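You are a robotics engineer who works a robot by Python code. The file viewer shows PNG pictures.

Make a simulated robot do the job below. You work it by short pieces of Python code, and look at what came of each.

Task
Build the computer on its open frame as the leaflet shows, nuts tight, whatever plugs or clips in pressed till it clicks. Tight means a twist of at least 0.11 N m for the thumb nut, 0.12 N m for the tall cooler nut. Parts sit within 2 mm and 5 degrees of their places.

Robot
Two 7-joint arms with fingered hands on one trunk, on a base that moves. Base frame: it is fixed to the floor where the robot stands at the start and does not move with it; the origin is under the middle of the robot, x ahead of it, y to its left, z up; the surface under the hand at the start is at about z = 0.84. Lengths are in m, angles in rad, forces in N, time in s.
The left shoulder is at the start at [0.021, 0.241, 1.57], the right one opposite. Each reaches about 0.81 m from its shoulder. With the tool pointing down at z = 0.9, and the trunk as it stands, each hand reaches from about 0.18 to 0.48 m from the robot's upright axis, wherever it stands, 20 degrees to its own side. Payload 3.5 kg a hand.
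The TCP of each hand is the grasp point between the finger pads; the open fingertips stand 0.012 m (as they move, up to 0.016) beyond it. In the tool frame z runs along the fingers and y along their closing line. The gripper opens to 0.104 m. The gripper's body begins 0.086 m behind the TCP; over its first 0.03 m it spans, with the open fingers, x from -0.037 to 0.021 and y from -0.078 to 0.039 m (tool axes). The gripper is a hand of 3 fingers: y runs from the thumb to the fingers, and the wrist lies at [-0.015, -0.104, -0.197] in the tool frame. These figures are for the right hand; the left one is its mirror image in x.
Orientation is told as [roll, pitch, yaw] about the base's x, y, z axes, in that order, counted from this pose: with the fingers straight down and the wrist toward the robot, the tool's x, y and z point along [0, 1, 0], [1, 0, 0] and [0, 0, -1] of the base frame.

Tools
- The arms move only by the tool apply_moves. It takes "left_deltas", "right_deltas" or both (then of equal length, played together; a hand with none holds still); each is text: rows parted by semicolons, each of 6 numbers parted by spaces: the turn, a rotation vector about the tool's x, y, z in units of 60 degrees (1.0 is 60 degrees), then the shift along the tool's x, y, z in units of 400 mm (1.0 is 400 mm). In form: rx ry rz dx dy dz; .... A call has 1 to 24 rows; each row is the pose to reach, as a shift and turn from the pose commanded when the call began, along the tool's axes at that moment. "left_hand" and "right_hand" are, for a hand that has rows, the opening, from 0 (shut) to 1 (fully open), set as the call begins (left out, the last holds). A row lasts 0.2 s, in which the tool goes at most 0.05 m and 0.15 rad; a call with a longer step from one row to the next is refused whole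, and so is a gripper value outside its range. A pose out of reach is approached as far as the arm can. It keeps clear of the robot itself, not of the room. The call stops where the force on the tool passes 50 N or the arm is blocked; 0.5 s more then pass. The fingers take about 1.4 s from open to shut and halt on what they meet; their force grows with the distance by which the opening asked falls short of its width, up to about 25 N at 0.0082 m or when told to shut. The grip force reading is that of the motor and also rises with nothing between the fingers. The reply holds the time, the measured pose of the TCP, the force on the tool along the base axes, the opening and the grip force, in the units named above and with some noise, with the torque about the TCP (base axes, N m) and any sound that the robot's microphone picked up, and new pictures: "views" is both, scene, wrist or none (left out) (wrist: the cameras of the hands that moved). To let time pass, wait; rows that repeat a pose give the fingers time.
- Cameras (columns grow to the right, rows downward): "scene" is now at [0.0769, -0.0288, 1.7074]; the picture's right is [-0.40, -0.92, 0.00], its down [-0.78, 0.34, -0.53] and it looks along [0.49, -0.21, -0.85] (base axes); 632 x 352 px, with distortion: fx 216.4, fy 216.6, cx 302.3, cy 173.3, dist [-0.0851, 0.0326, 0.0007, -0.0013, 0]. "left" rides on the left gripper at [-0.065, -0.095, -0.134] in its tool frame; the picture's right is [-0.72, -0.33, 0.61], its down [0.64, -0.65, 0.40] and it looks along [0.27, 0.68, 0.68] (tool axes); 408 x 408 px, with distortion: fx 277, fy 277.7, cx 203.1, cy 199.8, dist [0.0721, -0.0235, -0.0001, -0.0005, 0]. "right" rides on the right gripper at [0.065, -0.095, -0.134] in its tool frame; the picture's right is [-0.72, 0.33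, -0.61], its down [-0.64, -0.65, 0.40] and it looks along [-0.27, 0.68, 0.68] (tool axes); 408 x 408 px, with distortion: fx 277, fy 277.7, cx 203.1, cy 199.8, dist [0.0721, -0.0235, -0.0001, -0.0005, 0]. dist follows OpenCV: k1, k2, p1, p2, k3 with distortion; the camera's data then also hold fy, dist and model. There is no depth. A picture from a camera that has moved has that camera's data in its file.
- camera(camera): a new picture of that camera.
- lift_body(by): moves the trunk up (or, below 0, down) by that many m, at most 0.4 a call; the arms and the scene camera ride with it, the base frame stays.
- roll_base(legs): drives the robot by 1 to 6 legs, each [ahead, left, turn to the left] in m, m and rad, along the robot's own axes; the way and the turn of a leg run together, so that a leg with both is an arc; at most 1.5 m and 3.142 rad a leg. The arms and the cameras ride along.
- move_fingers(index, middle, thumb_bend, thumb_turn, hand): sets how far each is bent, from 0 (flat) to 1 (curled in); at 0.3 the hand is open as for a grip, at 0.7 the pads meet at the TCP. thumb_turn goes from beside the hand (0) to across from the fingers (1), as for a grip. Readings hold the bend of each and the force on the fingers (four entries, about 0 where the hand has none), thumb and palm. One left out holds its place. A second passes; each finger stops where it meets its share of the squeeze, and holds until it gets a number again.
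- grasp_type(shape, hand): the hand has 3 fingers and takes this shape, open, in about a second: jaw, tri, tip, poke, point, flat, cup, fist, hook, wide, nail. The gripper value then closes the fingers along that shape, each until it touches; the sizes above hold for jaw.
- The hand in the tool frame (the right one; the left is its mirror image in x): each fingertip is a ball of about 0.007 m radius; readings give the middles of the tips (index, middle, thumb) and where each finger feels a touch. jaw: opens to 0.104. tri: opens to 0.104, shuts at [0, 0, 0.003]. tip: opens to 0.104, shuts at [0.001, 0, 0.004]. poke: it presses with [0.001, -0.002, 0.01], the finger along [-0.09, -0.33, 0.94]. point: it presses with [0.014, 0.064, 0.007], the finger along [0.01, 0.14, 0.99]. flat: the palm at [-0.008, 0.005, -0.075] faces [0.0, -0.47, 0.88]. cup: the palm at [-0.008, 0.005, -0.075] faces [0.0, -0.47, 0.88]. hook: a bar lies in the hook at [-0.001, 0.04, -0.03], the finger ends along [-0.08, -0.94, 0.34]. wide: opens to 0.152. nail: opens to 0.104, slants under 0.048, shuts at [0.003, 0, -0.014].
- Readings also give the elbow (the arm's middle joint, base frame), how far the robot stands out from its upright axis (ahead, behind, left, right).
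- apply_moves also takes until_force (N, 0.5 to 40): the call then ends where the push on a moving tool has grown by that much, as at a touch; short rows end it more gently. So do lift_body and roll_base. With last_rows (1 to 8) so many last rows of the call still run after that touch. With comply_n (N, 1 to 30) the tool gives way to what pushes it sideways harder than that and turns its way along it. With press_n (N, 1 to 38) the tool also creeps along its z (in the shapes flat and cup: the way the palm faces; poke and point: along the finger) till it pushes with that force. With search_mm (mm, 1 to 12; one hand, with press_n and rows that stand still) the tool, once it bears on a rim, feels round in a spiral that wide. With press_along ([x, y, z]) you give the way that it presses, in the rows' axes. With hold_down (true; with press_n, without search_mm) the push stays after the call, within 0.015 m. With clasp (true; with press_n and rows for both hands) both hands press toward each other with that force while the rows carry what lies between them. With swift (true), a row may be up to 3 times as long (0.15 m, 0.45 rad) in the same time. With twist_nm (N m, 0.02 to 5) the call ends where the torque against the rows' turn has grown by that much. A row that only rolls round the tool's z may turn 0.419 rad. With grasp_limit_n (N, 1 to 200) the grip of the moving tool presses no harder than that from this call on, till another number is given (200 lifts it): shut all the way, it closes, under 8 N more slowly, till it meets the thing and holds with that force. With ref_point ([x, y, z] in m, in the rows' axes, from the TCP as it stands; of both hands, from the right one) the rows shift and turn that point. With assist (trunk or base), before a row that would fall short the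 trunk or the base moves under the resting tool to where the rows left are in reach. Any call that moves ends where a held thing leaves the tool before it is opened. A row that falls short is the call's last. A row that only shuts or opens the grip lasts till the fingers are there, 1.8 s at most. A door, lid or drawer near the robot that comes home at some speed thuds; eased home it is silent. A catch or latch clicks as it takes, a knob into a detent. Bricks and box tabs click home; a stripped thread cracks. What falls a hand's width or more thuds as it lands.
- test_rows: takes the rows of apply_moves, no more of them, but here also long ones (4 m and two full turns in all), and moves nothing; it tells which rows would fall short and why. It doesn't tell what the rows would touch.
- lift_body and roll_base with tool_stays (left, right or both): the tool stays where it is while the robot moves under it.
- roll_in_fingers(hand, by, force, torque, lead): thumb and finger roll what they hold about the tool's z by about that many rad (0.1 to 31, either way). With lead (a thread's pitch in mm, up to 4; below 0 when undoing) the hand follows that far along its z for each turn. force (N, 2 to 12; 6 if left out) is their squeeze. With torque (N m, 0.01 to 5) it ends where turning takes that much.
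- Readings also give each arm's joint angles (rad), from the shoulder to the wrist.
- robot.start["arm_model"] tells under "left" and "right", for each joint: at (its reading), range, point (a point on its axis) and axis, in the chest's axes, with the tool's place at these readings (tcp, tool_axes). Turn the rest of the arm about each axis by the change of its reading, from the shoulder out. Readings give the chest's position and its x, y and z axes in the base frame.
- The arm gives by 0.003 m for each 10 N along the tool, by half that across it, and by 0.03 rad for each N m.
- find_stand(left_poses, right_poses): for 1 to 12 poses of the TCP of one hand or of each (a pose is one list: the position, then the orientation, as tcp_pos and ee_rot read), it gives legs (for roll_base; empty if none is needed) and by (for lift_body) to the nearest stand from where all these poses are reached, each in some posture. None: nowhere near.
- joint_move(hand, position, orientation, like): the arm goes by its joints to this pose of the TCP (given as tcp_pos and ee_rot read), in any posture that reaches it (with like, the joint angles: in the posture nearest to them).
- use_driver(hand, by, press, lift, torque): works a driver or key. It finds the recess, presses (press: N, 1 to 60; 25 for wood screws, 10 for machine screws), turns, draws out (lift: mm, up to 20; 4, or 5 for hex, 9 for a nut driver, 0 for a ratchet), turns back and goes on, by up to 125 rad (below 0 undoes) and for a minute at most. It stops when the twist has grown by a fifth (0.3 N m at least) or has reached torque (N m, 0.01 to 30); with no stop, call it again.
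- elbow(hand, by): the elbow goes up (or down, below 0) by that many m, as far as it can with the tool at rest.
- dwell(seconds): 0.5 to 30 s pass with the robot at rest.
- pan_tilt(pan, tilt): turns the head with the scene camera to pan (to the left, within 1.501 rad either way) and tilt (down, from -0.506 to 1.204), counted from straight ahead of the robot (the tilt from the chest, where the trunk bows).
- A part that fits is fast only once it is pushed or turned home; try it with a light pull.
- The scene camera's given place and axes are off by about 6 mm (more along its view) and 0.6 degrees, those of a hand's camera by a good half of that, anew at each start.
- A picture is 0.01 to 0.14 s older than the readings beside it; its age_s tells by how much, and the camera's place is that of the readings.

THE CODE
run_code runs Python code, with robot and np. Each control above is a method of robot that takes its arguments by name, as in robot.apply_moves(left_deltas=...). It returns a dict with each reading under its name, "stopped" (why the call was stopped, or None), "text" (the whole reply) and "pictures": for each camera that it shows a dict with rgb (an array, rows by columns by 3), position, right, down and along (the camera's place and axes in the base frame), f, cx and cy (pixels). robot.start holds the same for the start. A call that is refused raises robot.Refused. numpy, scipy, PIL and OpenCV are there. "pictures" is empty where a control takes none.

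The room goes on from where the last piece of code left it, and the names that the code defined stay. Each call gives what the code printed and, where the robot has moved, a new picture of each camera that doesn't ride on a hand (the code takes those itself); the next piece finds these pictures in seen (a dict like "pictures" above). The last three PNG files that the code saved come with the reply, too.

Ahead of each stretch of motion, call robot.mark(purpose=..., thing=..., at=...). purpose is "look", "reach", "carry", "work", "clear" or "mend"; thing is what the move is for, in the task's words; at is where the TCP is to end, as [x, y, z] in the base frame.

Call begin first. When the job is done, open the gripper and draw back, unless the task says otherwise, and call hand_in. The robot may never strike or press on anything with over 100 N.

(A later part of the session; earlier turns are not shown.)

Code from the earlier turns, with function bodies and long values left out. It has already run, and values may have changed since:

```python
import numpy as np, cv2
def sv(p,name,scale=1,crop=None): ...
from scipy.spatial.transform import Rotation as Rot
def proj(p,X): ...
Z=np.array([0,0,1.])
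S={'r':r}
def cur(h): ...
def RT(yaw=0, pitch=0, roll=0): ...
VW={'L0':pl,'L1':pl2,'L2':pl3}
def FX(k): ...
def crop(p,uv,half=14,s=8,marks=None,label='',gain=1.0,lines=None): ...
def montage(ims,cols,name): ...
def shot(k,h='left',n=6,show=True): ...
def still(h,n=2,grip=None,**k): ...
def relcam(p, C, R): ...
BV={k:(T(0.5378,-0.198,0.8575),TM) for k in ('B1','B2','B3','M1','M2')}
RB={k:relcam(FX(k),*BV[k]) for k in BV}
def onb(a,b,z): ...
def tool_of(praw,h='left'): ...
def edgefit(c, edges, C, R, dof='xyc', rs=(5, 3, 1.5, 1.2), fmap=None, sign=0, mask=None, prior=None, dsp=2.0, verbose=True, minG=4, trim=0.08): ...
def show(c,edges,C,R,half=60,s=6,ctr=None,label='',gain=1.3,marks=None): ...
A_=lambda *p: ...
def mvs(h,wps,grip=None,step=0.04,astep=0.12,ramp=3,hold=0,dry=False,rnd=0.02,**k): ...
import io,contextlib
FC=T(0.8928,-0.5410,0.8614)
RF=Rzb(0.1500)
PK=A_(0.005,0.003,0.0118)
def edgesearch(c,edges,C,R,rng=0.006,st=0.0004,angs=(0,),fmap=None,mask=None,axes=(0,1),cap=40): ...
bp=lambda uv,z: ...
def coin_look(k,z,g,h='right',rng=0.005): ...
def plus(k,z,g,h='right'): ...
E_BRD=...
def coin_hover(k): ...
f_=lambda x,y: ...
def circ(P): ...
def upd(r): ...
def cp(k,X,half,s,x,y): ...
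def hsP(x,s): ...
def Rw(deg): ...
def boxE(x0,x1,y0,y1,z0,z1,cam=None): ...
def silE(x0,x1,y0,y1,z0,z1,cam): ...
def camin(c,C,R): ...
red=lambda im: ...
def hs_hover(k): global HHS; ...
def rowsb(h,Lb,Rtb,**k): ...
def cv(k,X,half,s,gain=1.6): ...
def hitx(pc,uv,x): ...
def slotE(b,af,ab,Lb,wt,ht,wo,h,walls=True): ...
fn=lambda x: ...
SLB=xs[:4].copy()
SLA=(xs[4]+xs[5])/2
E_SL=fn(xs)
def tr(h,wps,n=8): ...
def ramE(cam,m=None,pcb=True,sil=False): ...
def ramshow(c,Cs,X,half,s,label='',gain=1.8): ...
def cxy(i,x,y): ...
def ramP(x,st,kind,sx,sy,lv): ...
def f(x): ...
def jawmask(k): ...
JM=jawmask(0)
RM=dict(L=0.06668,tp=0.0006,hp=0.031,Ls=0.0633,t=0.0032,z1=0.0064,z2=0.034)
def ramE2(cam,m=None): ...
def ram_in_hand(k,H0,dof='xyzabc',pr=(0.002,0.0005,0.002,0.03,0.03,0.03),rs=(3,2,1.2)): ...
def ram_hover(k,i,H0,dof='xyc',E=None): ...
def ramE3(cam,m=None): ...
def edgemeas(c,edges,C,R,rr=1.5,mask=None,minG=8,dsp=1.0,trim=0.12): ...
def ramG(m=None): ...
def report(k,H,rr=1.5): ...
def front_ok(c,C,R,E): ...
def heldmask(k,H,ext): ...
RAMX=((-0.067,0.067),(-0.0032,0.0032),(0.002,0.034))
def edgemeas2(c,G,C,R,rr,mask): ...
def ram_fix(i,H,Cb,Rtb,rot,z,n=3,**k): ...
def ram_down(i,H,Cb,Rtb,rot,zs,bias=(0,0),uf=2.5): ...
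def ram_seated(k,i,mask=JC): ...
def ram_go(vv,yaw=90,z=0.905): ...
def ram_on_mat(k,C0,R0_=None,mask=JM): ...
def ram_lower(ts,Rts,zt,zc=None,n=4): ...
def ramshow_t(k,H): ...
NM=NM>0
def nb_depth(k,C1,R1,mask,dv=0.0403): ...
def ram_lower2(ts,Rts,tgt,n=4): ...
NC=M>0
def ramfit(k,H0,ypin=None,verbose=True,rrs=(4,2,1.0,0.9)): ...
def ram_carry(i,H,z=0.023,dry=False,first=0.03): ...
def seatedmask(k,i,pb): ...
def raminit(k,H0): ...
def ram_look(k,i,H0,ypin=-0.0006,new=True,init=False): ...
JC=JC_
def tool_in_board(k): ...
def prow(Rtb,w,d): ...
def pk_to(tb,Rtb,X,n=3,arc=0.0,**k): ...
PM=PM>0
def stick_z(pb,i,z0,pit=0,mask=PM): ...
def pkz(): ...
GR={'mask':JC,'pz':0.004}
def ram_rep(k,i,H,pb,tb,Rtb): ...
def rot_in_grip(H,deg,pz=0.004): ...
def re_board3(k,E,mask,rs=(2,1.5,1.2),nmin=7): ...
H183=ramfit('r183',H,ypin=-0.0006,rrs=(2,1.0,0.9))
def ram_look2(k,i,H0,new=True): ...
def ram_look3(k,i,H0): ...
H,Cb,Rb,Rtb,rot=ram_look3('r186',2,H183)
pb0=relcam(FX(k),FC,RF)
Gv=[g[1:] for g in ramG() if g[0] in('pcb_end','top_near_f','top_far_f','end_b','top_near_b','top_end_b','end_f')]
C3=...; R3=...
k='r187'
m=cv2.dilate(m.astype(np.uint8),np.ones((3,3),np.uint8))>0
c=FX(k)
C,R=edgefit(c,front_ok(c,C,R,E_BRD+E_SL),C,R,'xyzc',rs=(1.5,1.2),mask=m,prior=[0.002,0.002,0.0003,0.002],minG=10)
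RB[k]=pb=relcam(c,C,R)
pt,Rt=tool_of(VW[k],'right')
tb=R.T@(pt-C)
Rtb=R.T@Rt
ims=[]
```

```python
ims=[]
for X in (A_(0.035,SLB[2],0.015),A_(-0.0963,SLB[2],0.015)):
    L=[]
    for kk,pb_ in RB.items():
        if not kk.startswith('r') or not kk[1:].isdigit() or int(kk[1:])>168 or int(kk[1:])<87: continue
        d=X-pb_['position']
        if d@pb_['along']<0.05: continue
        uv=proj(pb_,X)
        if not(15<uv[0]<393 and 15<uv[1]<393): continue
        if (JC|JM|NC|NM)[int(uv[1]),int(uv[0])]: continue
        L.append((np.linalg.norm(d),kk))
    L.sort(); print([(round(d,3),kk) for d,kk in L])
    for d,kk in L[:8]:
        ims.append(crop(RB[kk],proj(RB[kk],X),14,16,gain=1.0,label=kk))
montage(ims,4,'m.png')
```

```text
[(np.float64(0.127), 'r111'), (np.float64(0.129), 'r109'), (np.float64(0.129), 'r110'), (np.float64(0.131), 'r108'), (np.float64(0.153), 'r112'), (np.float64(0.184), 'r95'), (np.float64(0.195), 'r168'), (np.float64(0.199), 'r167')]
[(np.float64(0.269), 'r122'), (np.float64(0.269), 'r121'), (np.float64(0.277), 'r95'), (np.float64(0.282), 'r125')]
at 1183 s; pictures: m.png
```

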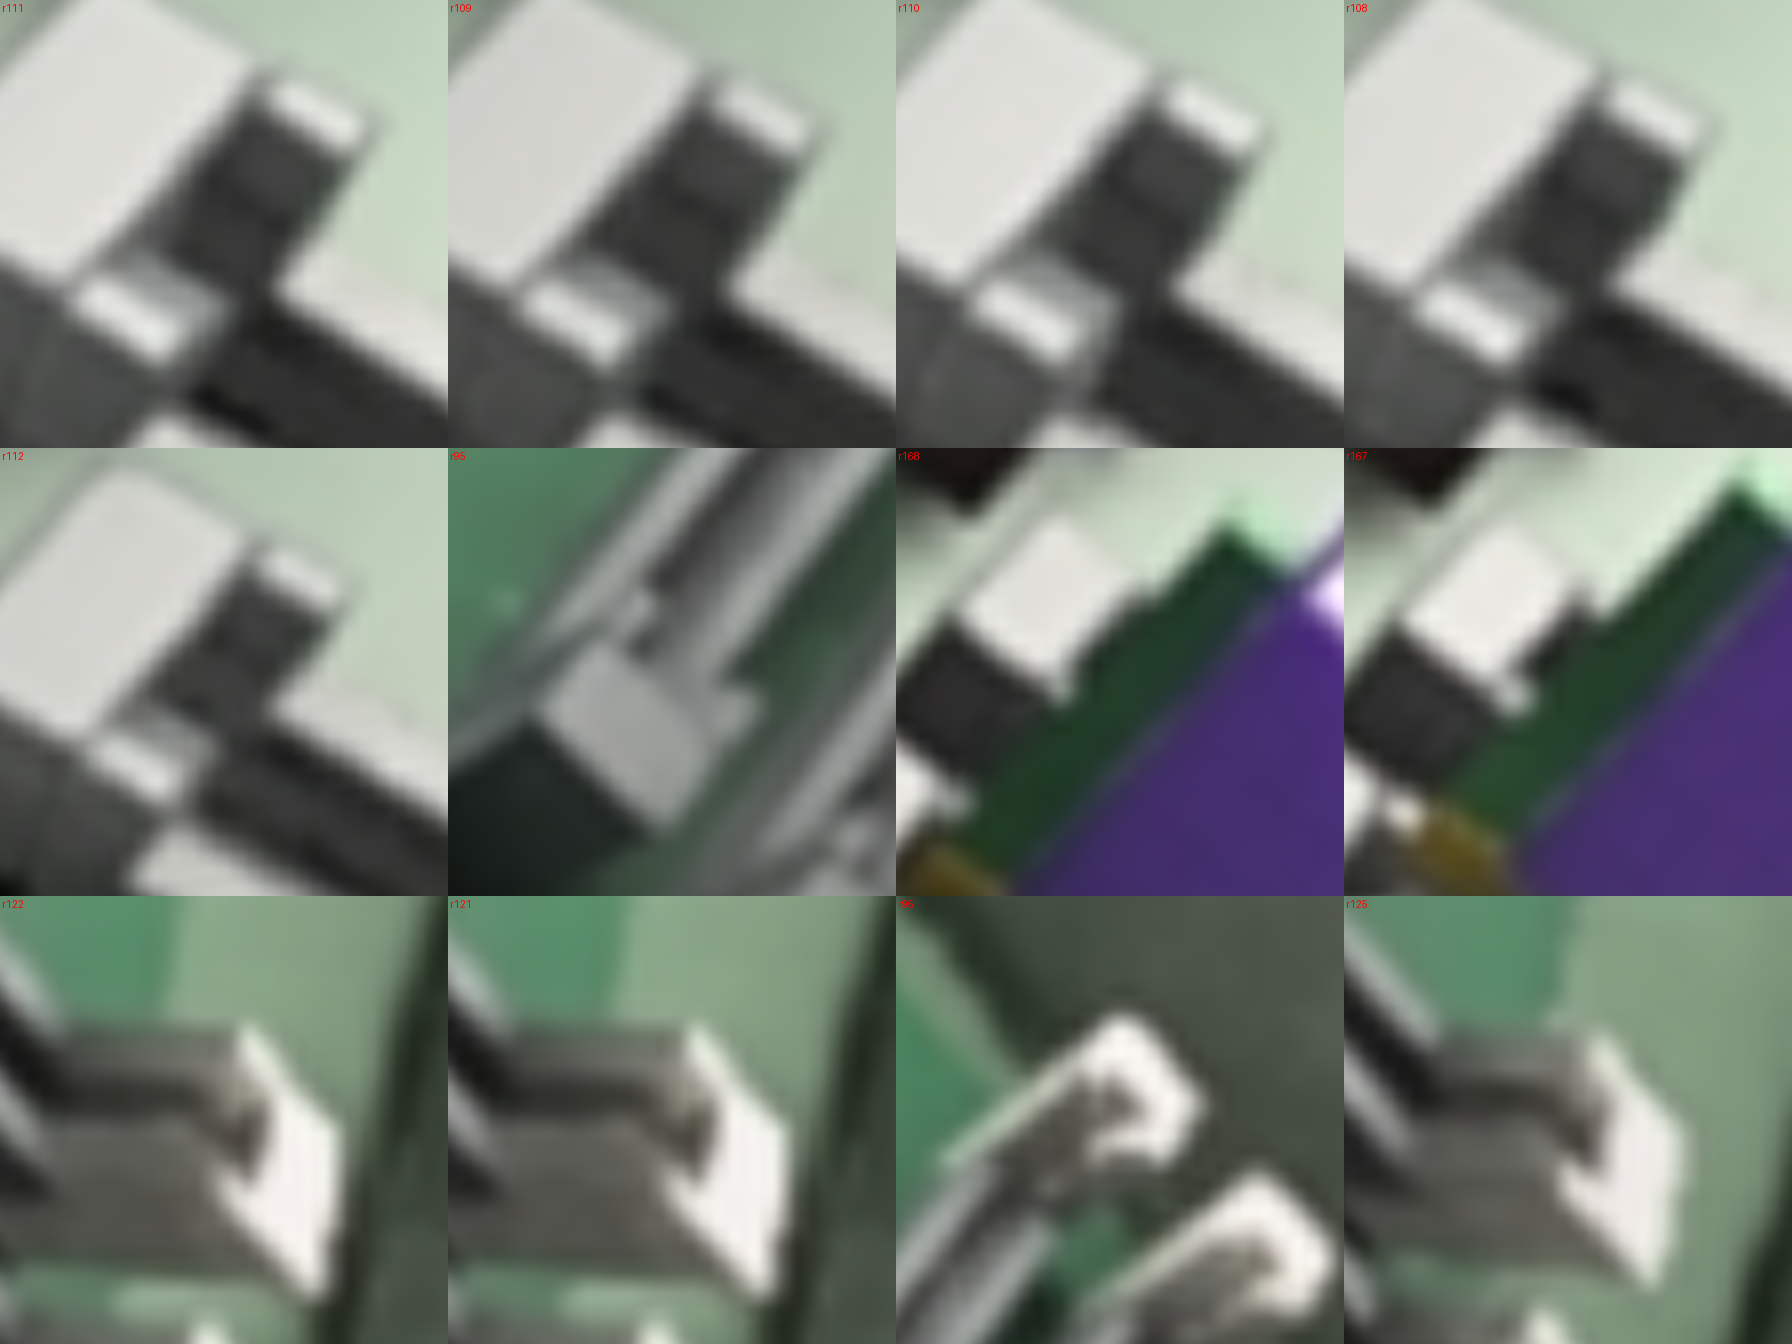

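```python
from PIL import Image, ImageDraw
def rectb(pb_,a0,b0,z,half=0.008,s=28,gain=1.0,label=''):
    n=int(2*half*1e3*s); g=(np.arange(n)+0.5)/s*1e-3-half
    Aa,Bb=np.meshgrid(a0+g,b0+g,indexing='ij')  # rows = +a (down), cols = +b (right)
    uv=proj(pb_,np.c_[Aa.ravel(),Bb.ravel(),np.full(n*n,z)]).astype(np.float32).reshape(n,n,2)
    im=cv2.remap(pb_['rgb'].astype(np.float32),uv[...,0],uv[...,1],cv2.INTER_CUBIC); im=255*np.clip(im/255,0,1)**(1/gain)
    I=Image.fromarray(im.astype(np.uint8)); d=ImageDraw.Draw(I)
    for t in np.arange(-int(half*1e3),int(half*1e3)+1):
        x=(t+half*1e3)*s; L=10 if t%5 else 22
        d.line([x,0,x,L],fill='red'); d.line([0,x,L,x],fill='red')
    d.line([n/2,0,n/2,n],fill=(255,0,255)); d.line([0,n/2,n,n/2],fill=(255,0,255)); d.text((25,25),label,fill='yellow')
    return I
ims=[rectb(RB[kk],0.0366,SLB[2],0.0159,label=kk) for kk in('r111','r108','r112','r95','r183','r184','r185','r186')]
ims+=[rectb(RB[kk],-0.0979,SLB[2],0.0159,label=kk) for kk in('r122','r95','r174','r183')]
montage(ims,4,'m.png')
for kk in('r111','r112','r95','r122','r174','r186'): print(kk,(RB[kk]['position']*1e3).round())
```

```text
r111 [ 23.  93. 135.]
r112 [ 24.  92. 163.]
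r95 [134.  21. 166.]
r122 [ 93. 175. 163.]
r174 [-23. 166. 198.]
r186 [ 29. 148. 178.]
at 1183 s; pictures: m.png
```

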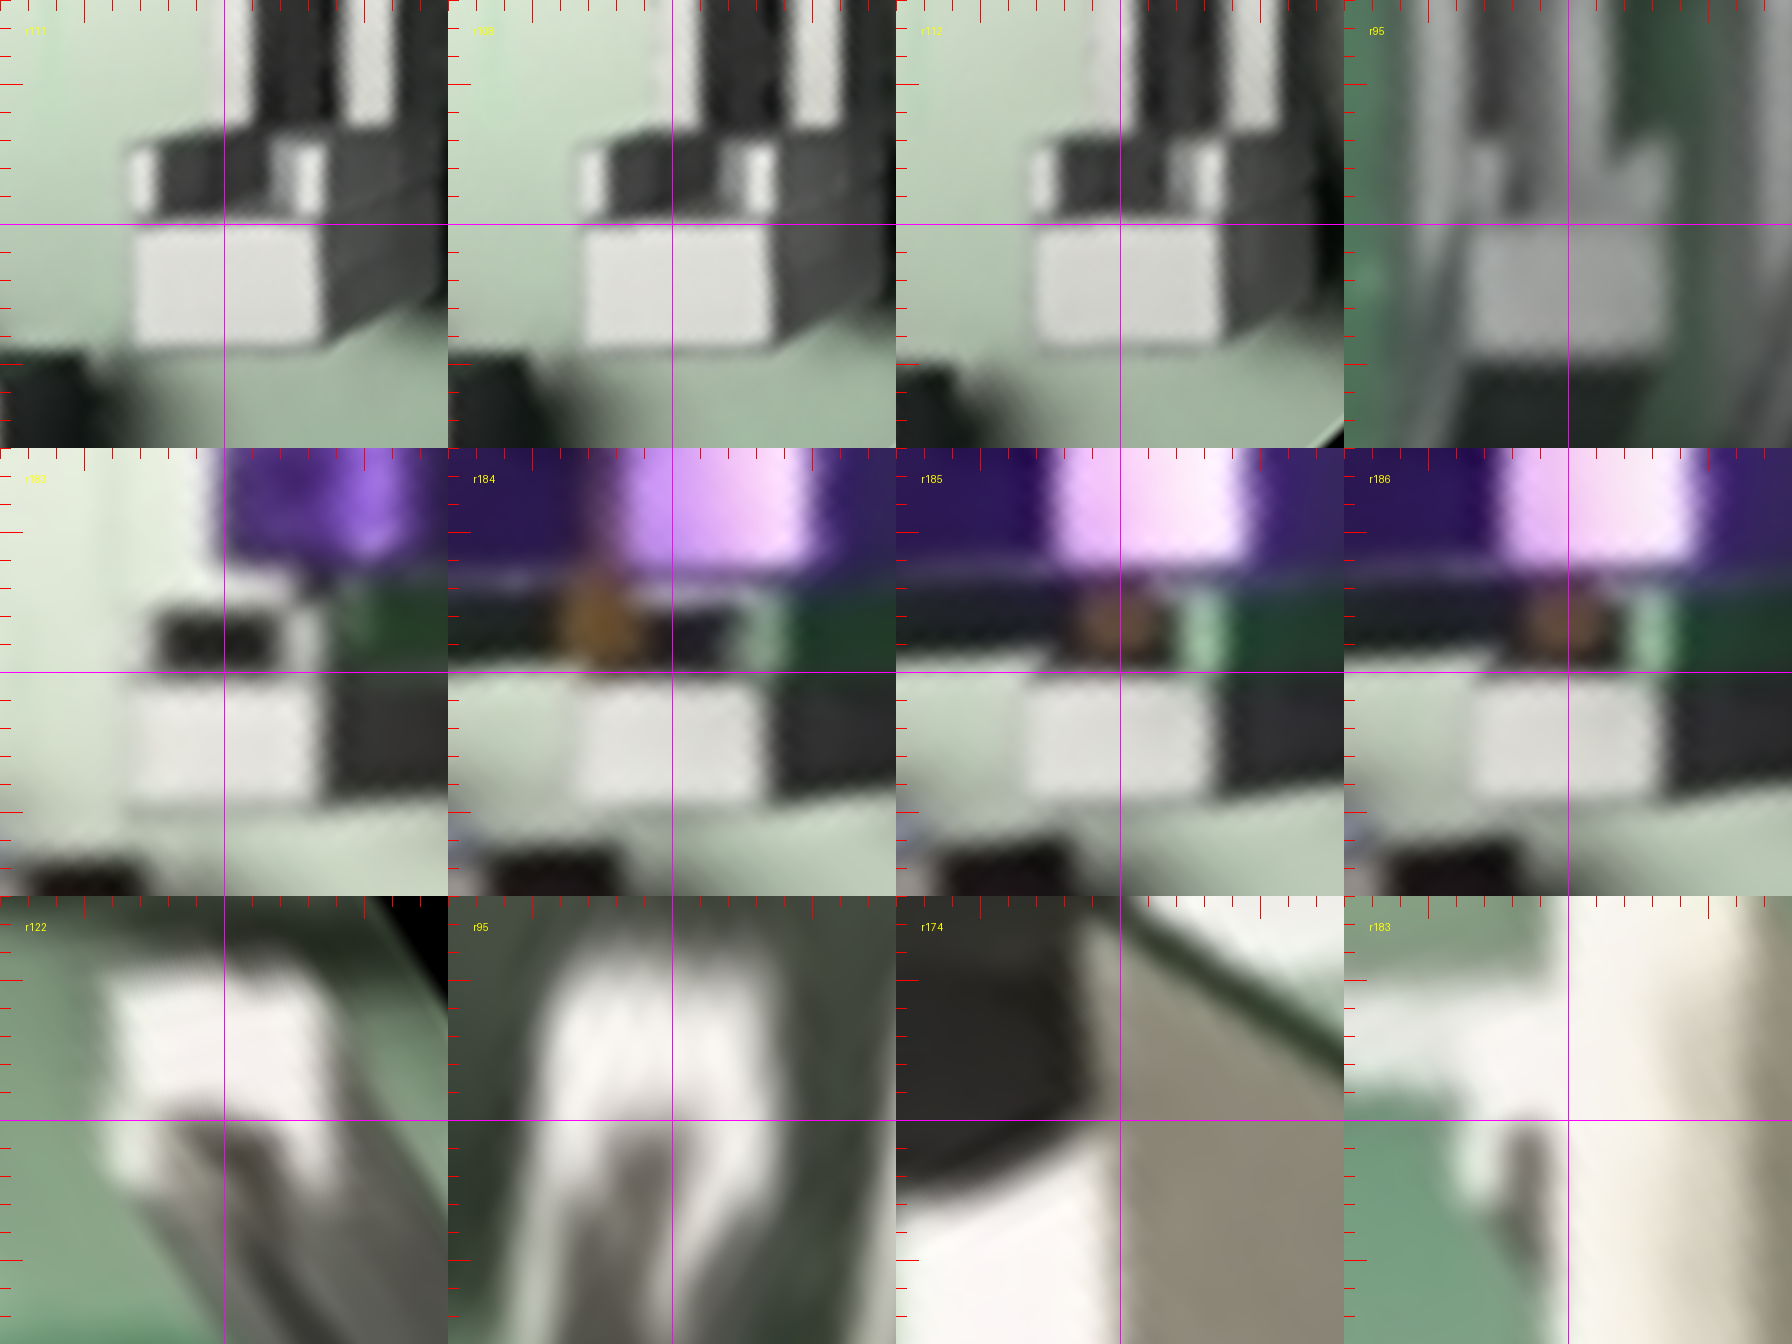

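```python
def re_board4(k,mask,start=(0.0015,-0.002,0.0003),E=None):
    c=FX(k); pb0=relcam(c,FC+RF@A_(*start),RF); m=mask.copy()
    for j in range(4): m|=seatedmask(k,j,pb0)
    Ef=front_ok(c,FC,RF,E or (E_BRD+E_SL)); best=None
    for db in (-0.002,0,0.002):
      for da in (-0.0015,0,0.0015):
        with contextlib.redirect_stdout(io.StringIO()) as f_: C,R=edgefit(c,Ef,FC+RF@(A_(*start)+A_(da,db,0)),RF,'xyzc',rs=(2,1.5,1.2),mask=m,prior=[0.002,0.002,0.0003,0.002],minG=10)
        t=f_.getvalue(); n=int(t.split(' n ')[1].split('/')[0]); med=float(t.split('med ')[1].split(' ')[0]); sc=n/(med+0.1)
        if best is None or sc>best[0]: best=(sc,n,med,C,R)
    sc,n,med,C,R=best; print(k,'n',n,'med',med,(RF.T@(C-FC)*1e3).round(1),np.degrees(Rot.from_matrix(RF.T@R).as_rotvec()).round(2))
    BV[k]=(C,R); RB[k]=relcam(c,C,R); pt,Rt=tool_of(VW[k],'right'); return RB[k],R.T@(pt-C),R.T@Rt
mh=heldmask('r186',H,RAMX)
for kk in('r186','r187'):
    pb,tb,Rtb=re_board4(kk,JC|JM|mh); print((tb*1e3).round(1))
ims=[rectb(RB[kk],0.0366,SLB[2],0.0159,half=0.012,s=20,label=kk,gain=1.6) for kk in('r184','r186','r187')]
ims+=[rectb(RB[kk],-0.094,SLB[2],0.049,half=0.012,s=20,label=kk,gain=1.2) for kk in('r184','r186','r187')]
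ims+=[rectb(RB[kk],0.033,SLB[2],0.049,half=0.012,s=20,label=kk,gain=1.2) for kk in('r184','r186','r187')]
montage(ims,3,'m.png')
```

```text
r186 n 435 med 0.09 [ 2.  -2.6  0.3] [ 0.    0.   -0.05]
[-29.5  55.5  49. ]
r187 n 435 med 0.1 [ 2.2 -1.7  0.5] [0.   0.   0.01]
[-30.1  56.3  49. ]
at 1183 s; pictures: m.png
```

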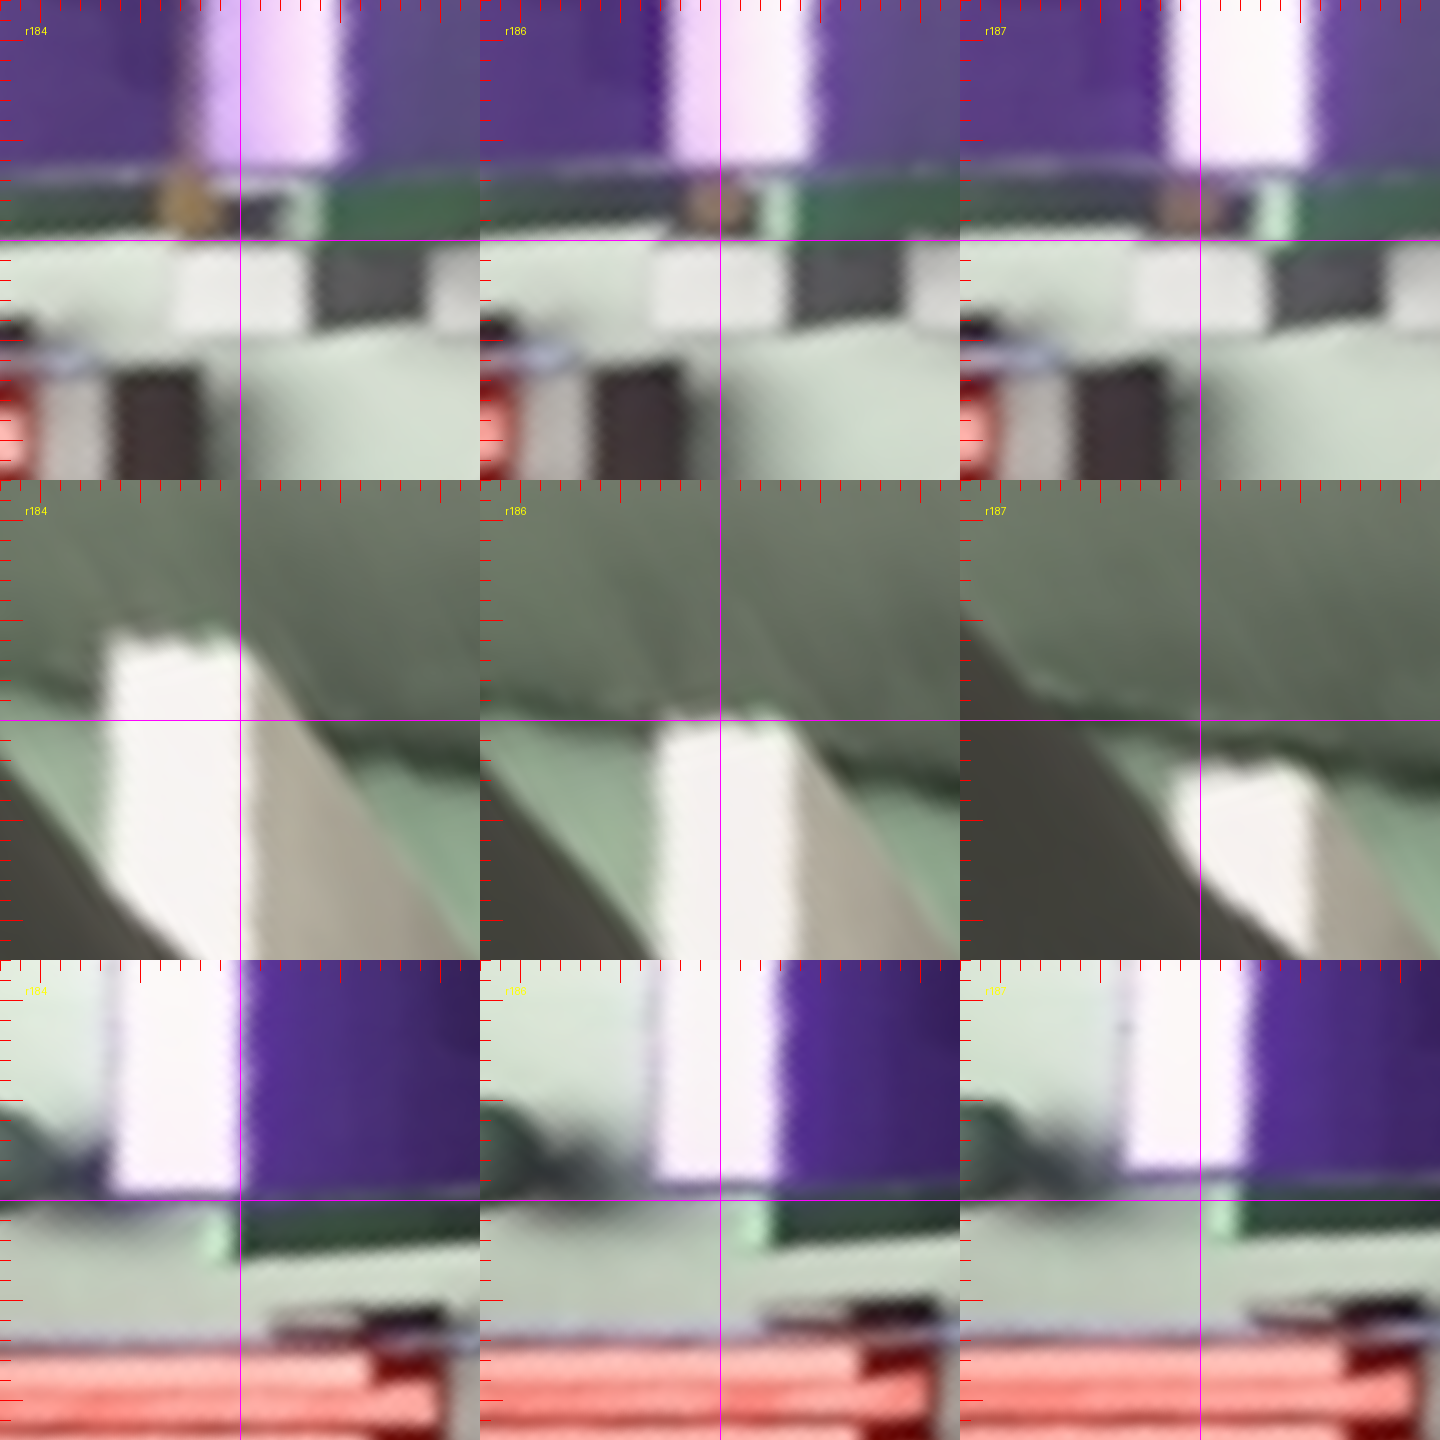

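```python
tgt=onb(SLA+0.047,SLB[2],0.068)-RT(99)@PK
robot.mark(purpose='work',thing='RAM stick',at=list(tgt-0.025*Z))
p,R=cur('right')
mvs('right',[(p+0.018*Z+0.003*RF[:,0],R),(tgt,RT(99))],grip=0.25,step=0.018)
upd(robot.grasp_type(shape='poke',hand='right'))
k='r188'; shot(k,'right',n=8,show=False); sv(VW[k],'l.png',3)
pb0=relcam(FX(k),FC,RF)
def hullmask(pb_,P,d=5):
    M=np.zeros((408,408),np.uint8); cv2.fillConvexPoly(M,cv2.convexHull(np.round(proj(pb_,np.array(P))).astype(np.int32)),1); return cv2.dilate(M,np.ones((d,d),np.uint8))>0
def s2mask(k): return hullmask(relcam(FX(k),FC,RF),[[SLA+x,SLB[2]+y,z] for x in(-0.067,0.067) for y in(-0.005,0.005) for z in(0.02,0.051)])
pb,tb,Rtb=re_board4(k,PM|s2mask(k)); print('PK',((tb+Rtb@PK)*1e3).round(1))
ims=[rectb(pb,0.0366,SLB[2],0.0159,half=0.012,s=20,label=k,gain=1.6),rectb(pb,-0.094,SLB[2],0.049,half=0.012,s=20,gain=1.2),rectb(pb,0.033,SLB[2],0.049,half=0.012,s=20,gain=1.2)]
montage(ims,3,'m.png'); print((pb['position']*1e3).round())
```

```text
right T [ 0.8953 -0.4808  0.9413] F [ 0.1 -0.1 -0.4] w 0.0231 gf 0.0 | stop: None | right joints allow a turn about the tool's z of: [2.793, -2.793]
   err mm [0.1 1.  0.1] deg 0.48
r188 n 389 med 0.08 [ 0.5 -2.6 -0.5] [ 0.  0. -0.]
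PK [15.7 57.3 68. ]
[ 73. 151. 208.]
at 1186 s; pictures: scene, l.png, m.png
```

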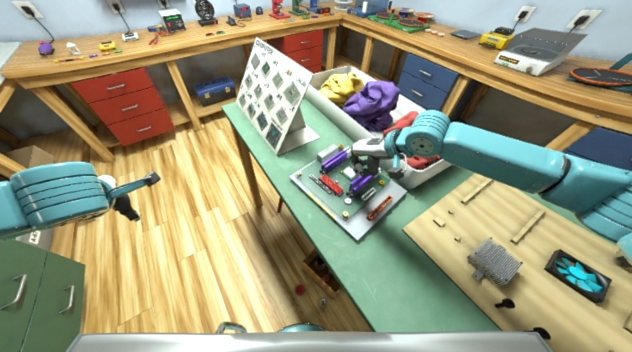

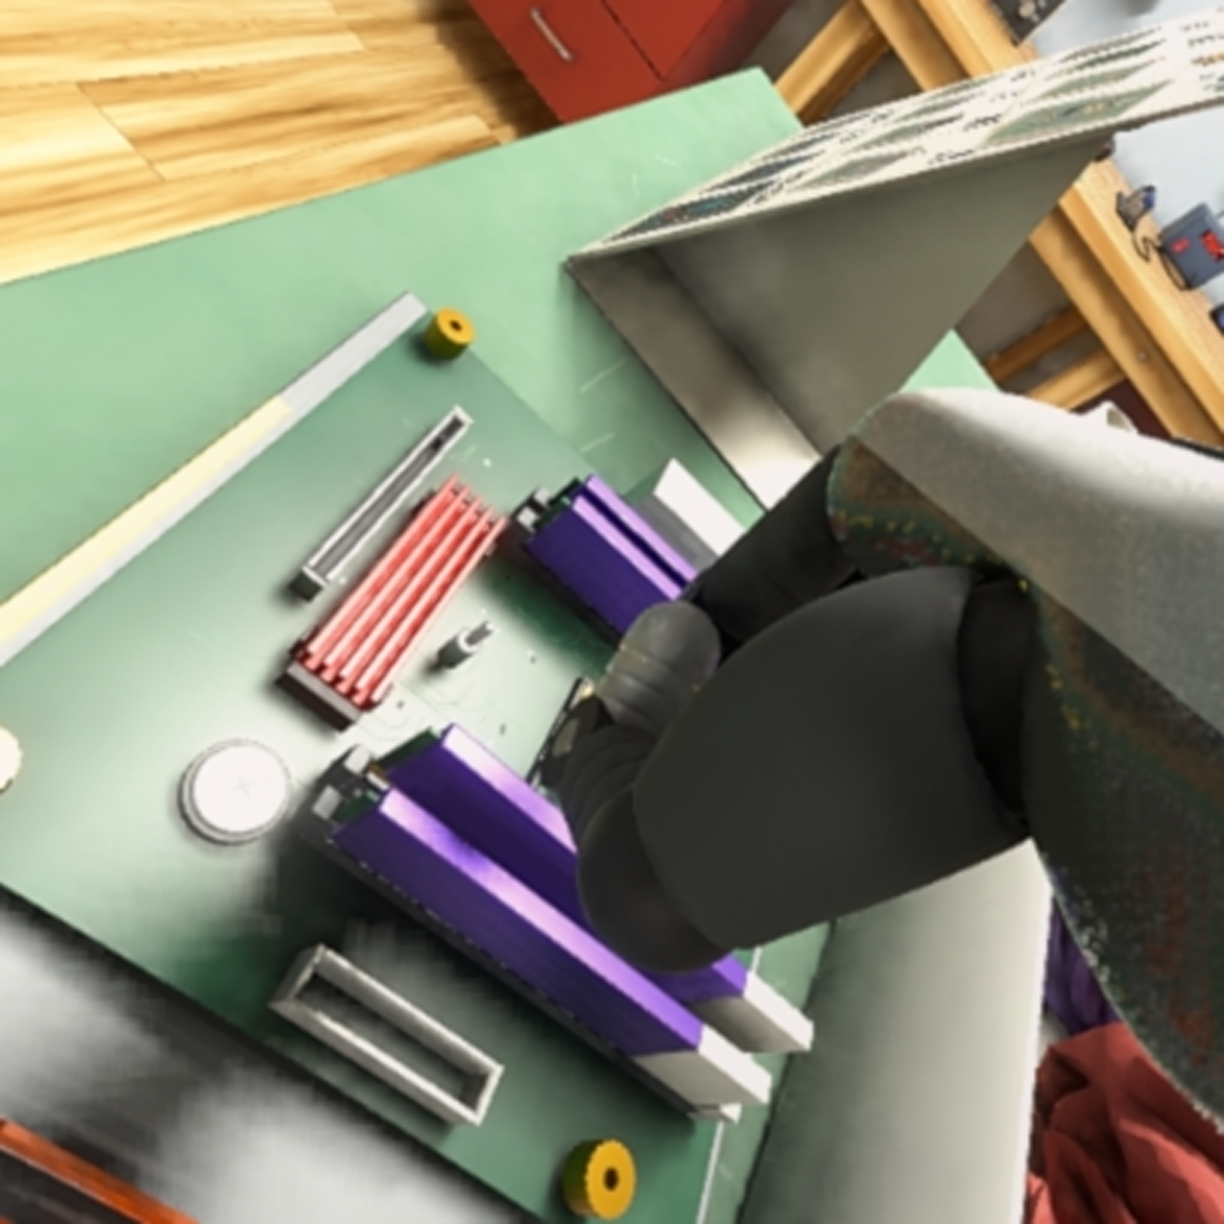

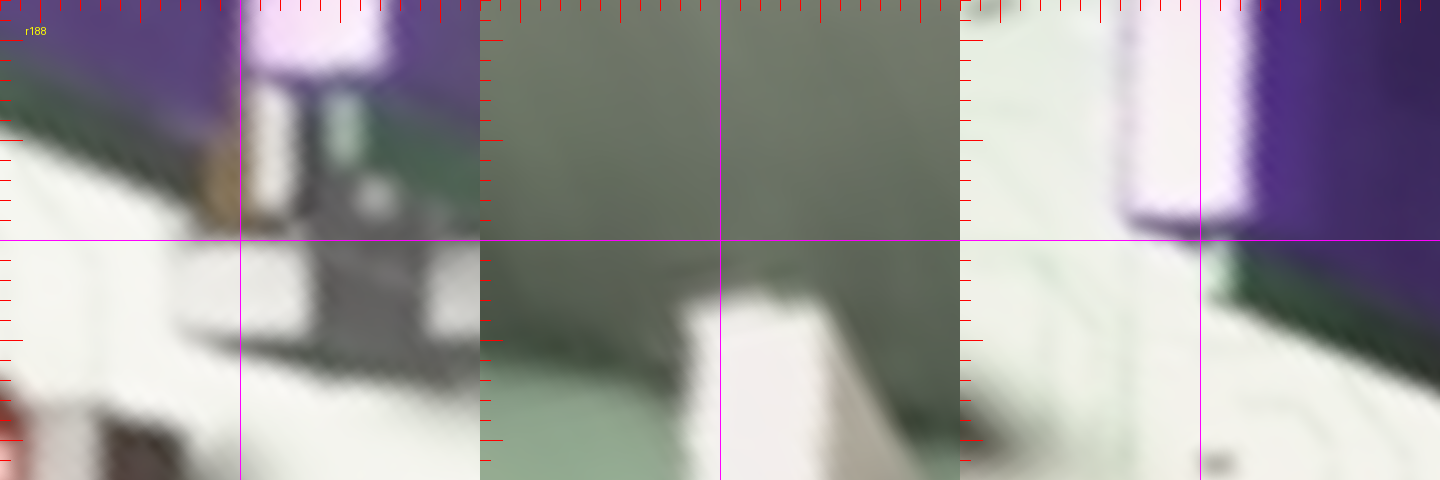

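```python
d=(A_(SLA+0.047,SLB[2]-0.0007,0)-(tb+Rtb@PK))*1e3; z0=(tb+Rtb@PK)[2]*1e3
rowsb('right',[(d[0]*0.7,d[1]*0.7,60-z0),(d[0],d[1],54-z0),(d[0],d[1],51-z0),(d[0],d[1],49-z0),(d[0],d[1],47-z0),(d[0],d[1],45-z0)],Rtb,until_force=4)
def look_s2(k,zt=0.045):
    shot(k,'right',n=8,show=False)
    pb,tb,Rtb=re_board4(k,PM|s2mask(k)); print('PK',((tb+Rtb@PK)*1e3).round(1),'cam',(pb['position']*1e3).round())
    ims=[rectb(pb,0.0366,SLB[2],0.0159,half=0.012,s=20,label=k,gain=1.6),rectb(pb,-0.094,SLB[2],zt,half=0.012,s=20,gain=1.2),rectb(pb,0.033,SLB[2],zt,half=0.012,s=20,gain=1.2)]
    montage(ims,3,'m.png'); crop(pb,proj(pb,A_(SLA+0.01,SLB[2],0.035)),110,5,gain=1.5).save('l.png')
    return pb,tb,Rtb
pb,tb,Rtb=look_s2('r189')
```

```text
right T [ 0.8977 -0.4844  0.9179] F [-0.3 -0.   0.2] w 0.0001 gf 0.0 | stop: None | right joints allow a turn about the tool's z of: [2.967, -2.094]
r189 n 425 med 0.08 [ 0.8 -1.   0.5] [ 0.    0.   -0.03]
PK [15.9 54.3 45.6] cam [ 73. 148. 186.]
at 1188 s; pictures: scene, m.png, l.png
```

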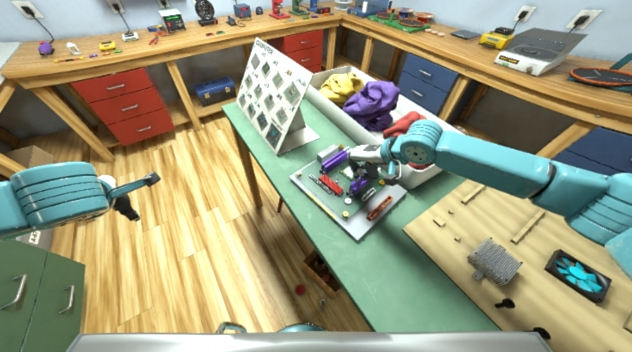

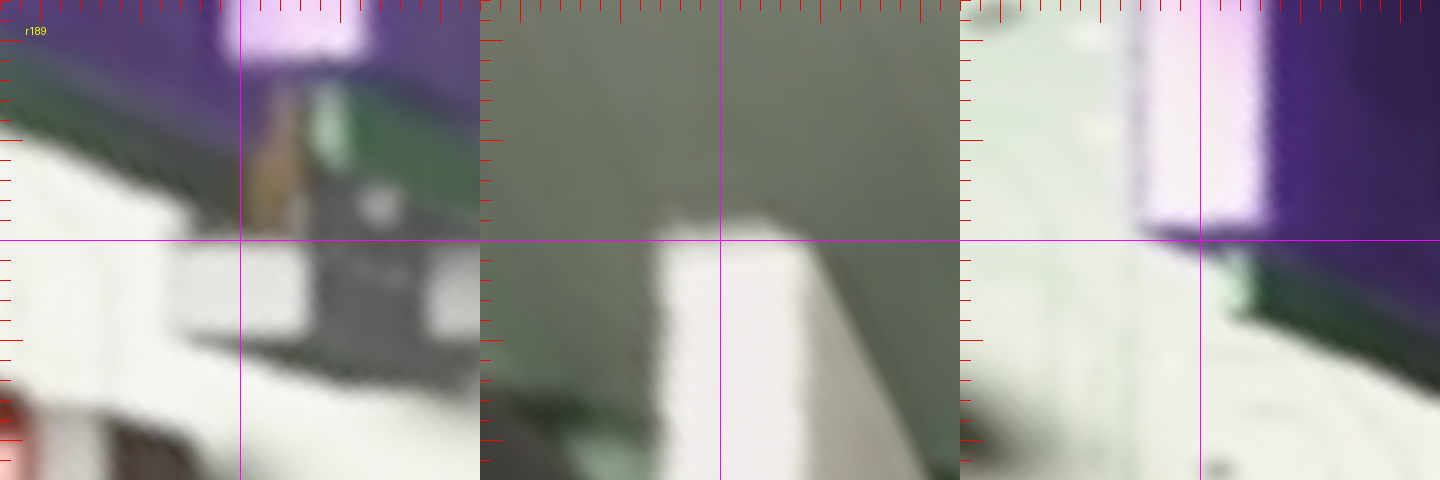

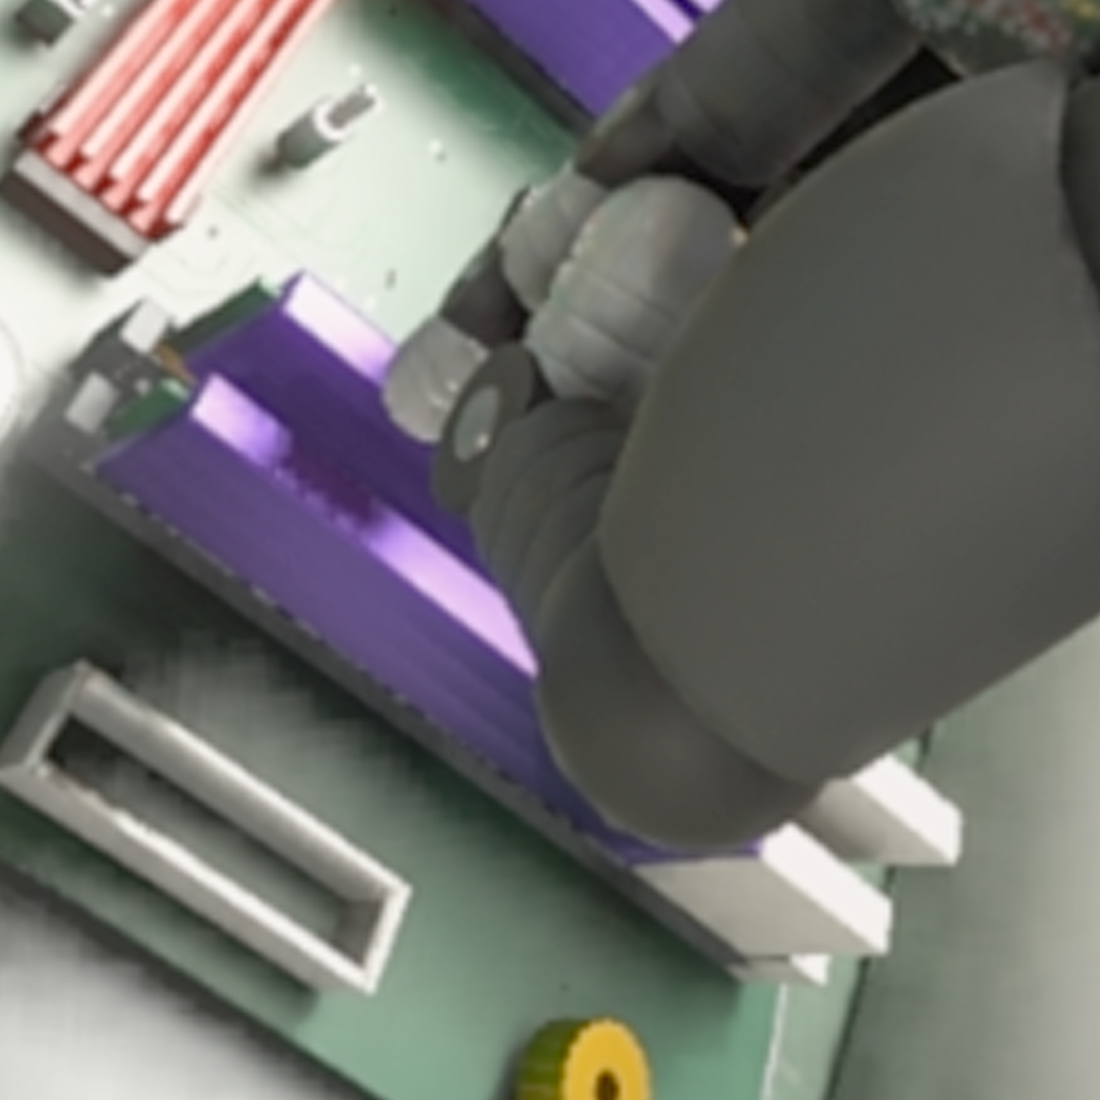

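```python
d=(A_(SLA,SLB[2]-0.0002,0)-(tb+Rtb@PK))*1e3; z0=(tb+Rtb@PK)[2]*1e3
rowsb('right',[(d[0]*0.05,0,50-z0),(d[0]*0.35,d[1]*0.5,53-z0),(d[0]*0.75,d[1],53-z0),(d[0]*0.98,d[1],51-z0),(d[0],d[1],48-z0)],Rtb)
rowsb('right',[(0,0,-2),(0,0,-4),(0,0,-6),(0,0,-8)],Rtb,until_force=8)
pb,tb,Rtb=look_s2('r190',0.040)
```

```text
right T [ 0.8509 -0.4908  0.921 ] F [0.3 0.2 0.7] w 0.0001 gf 0.0 | stop: None | right joints allow a turn about the tool's z of: [2.967, -1.571]
right T [ 0.8508 -0.4912  0.9172] F [-0.5 -0.3  4.3] w 0.0001 gf 0.2 | stop: None | right joints allow a turn about the tool's z of: [2.967, -1.571]
r190 n 429 med 0.1 [ 1.5 -1.7  0.3] [ 0.    0.   -0.05]
PK [-30.   54.1  43.7] cam [ 28. 148. 184.]
at 1191 s; pictures: scene, m.png, l.png
```

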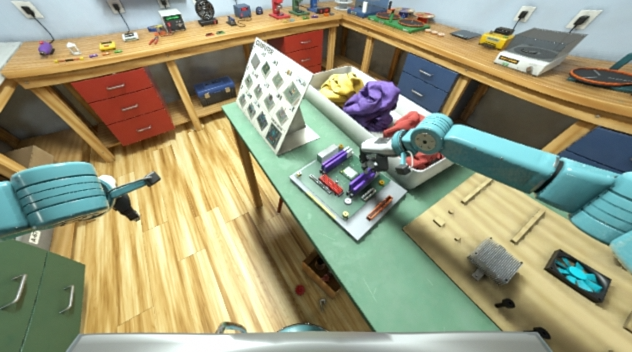

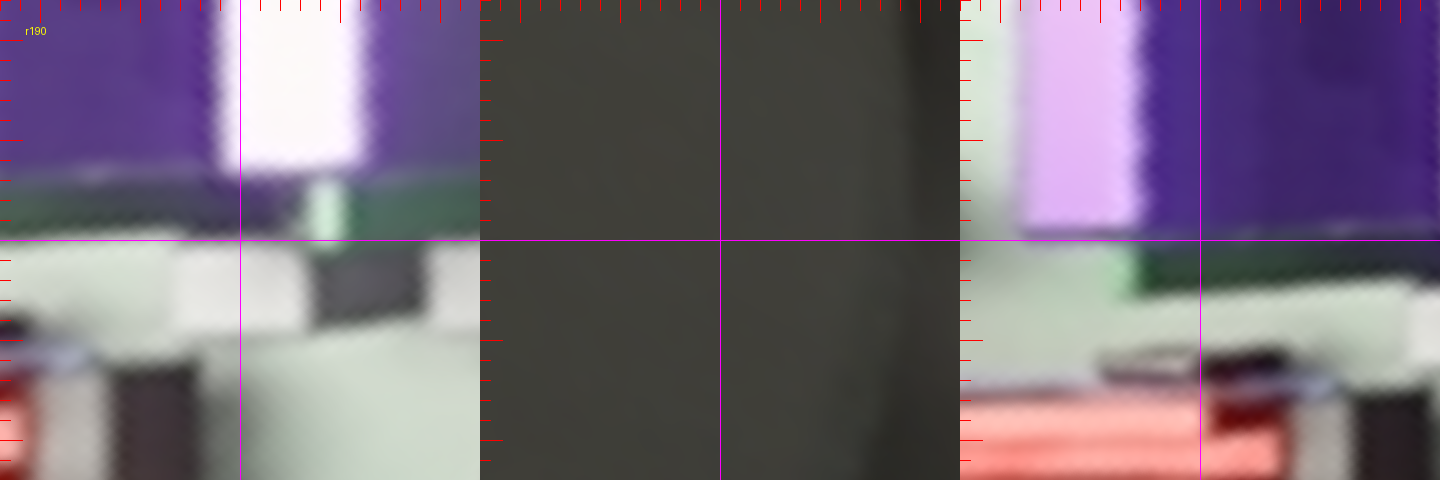

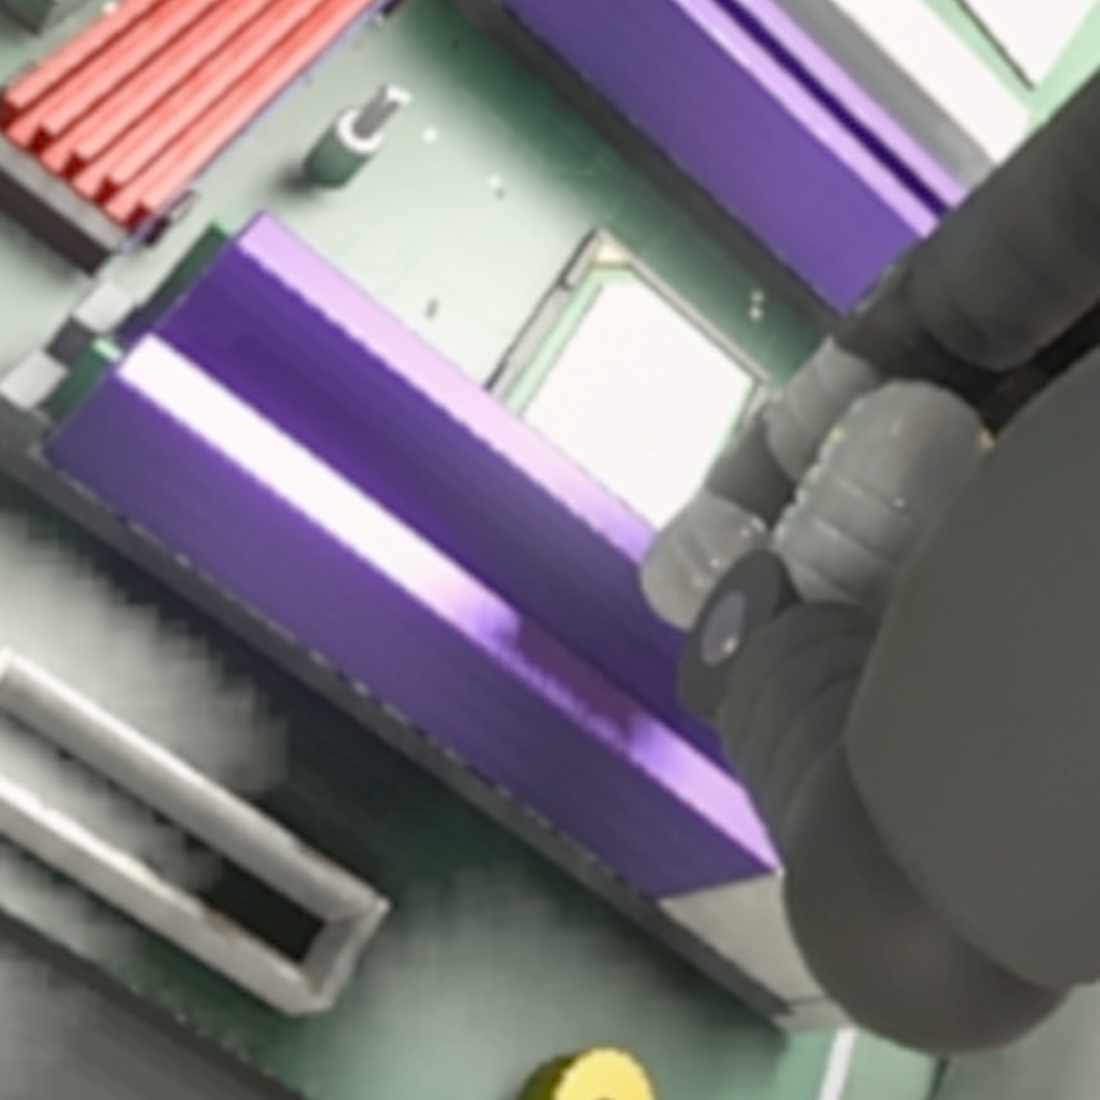

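```python
rowsb('right',[(0,1.5,0),(0,3.0,0),(0,3.2,-1.5),(0,3.2,-3)],Rtb,until_force=8)
pb,tb,Rtb=look_s2('r191',0.040)
print([l for l in S['r']['text'].split('\n') if l.startswith('right_') and any(s in l for s in('finger','touch','force','torque'))])
```

```text
right T [ 0.851  -0.4866  0.9102] F [-0.6  0.1  0.6] w 0.0001 gf 0.0 | stop: None | right joints allow a turn about the tool's z of: [2.967, -1.571]
r191 n 438 med 0.1 [ 0.4 -1.6 -1.5] [ 0.    0.   -0.18]
PK [-30.1  58.4  38.4] cam [ 27. 152. 179.]
['right_wrist_force: [-0.5, 0.3, 0.6]', 'right_ft_torque: [0.01, 0.04, 0.02]', 'right_finger_force: 0.0', 'right_finger forces: [0.5, 0.1, 0.0, 0.0, 0.0, 0.1]', 'right_fingertips: [[0.0026, -0.0034, 0.0014], [-0.0087, -0.003, -0.0478], [0.0057, -0.0038, -0.0409]]', 'right_touch: [[0.0053, 0.0005, 0.0075], -, -]']
at 1193 s; pictures: scene, m.png, l.png
```

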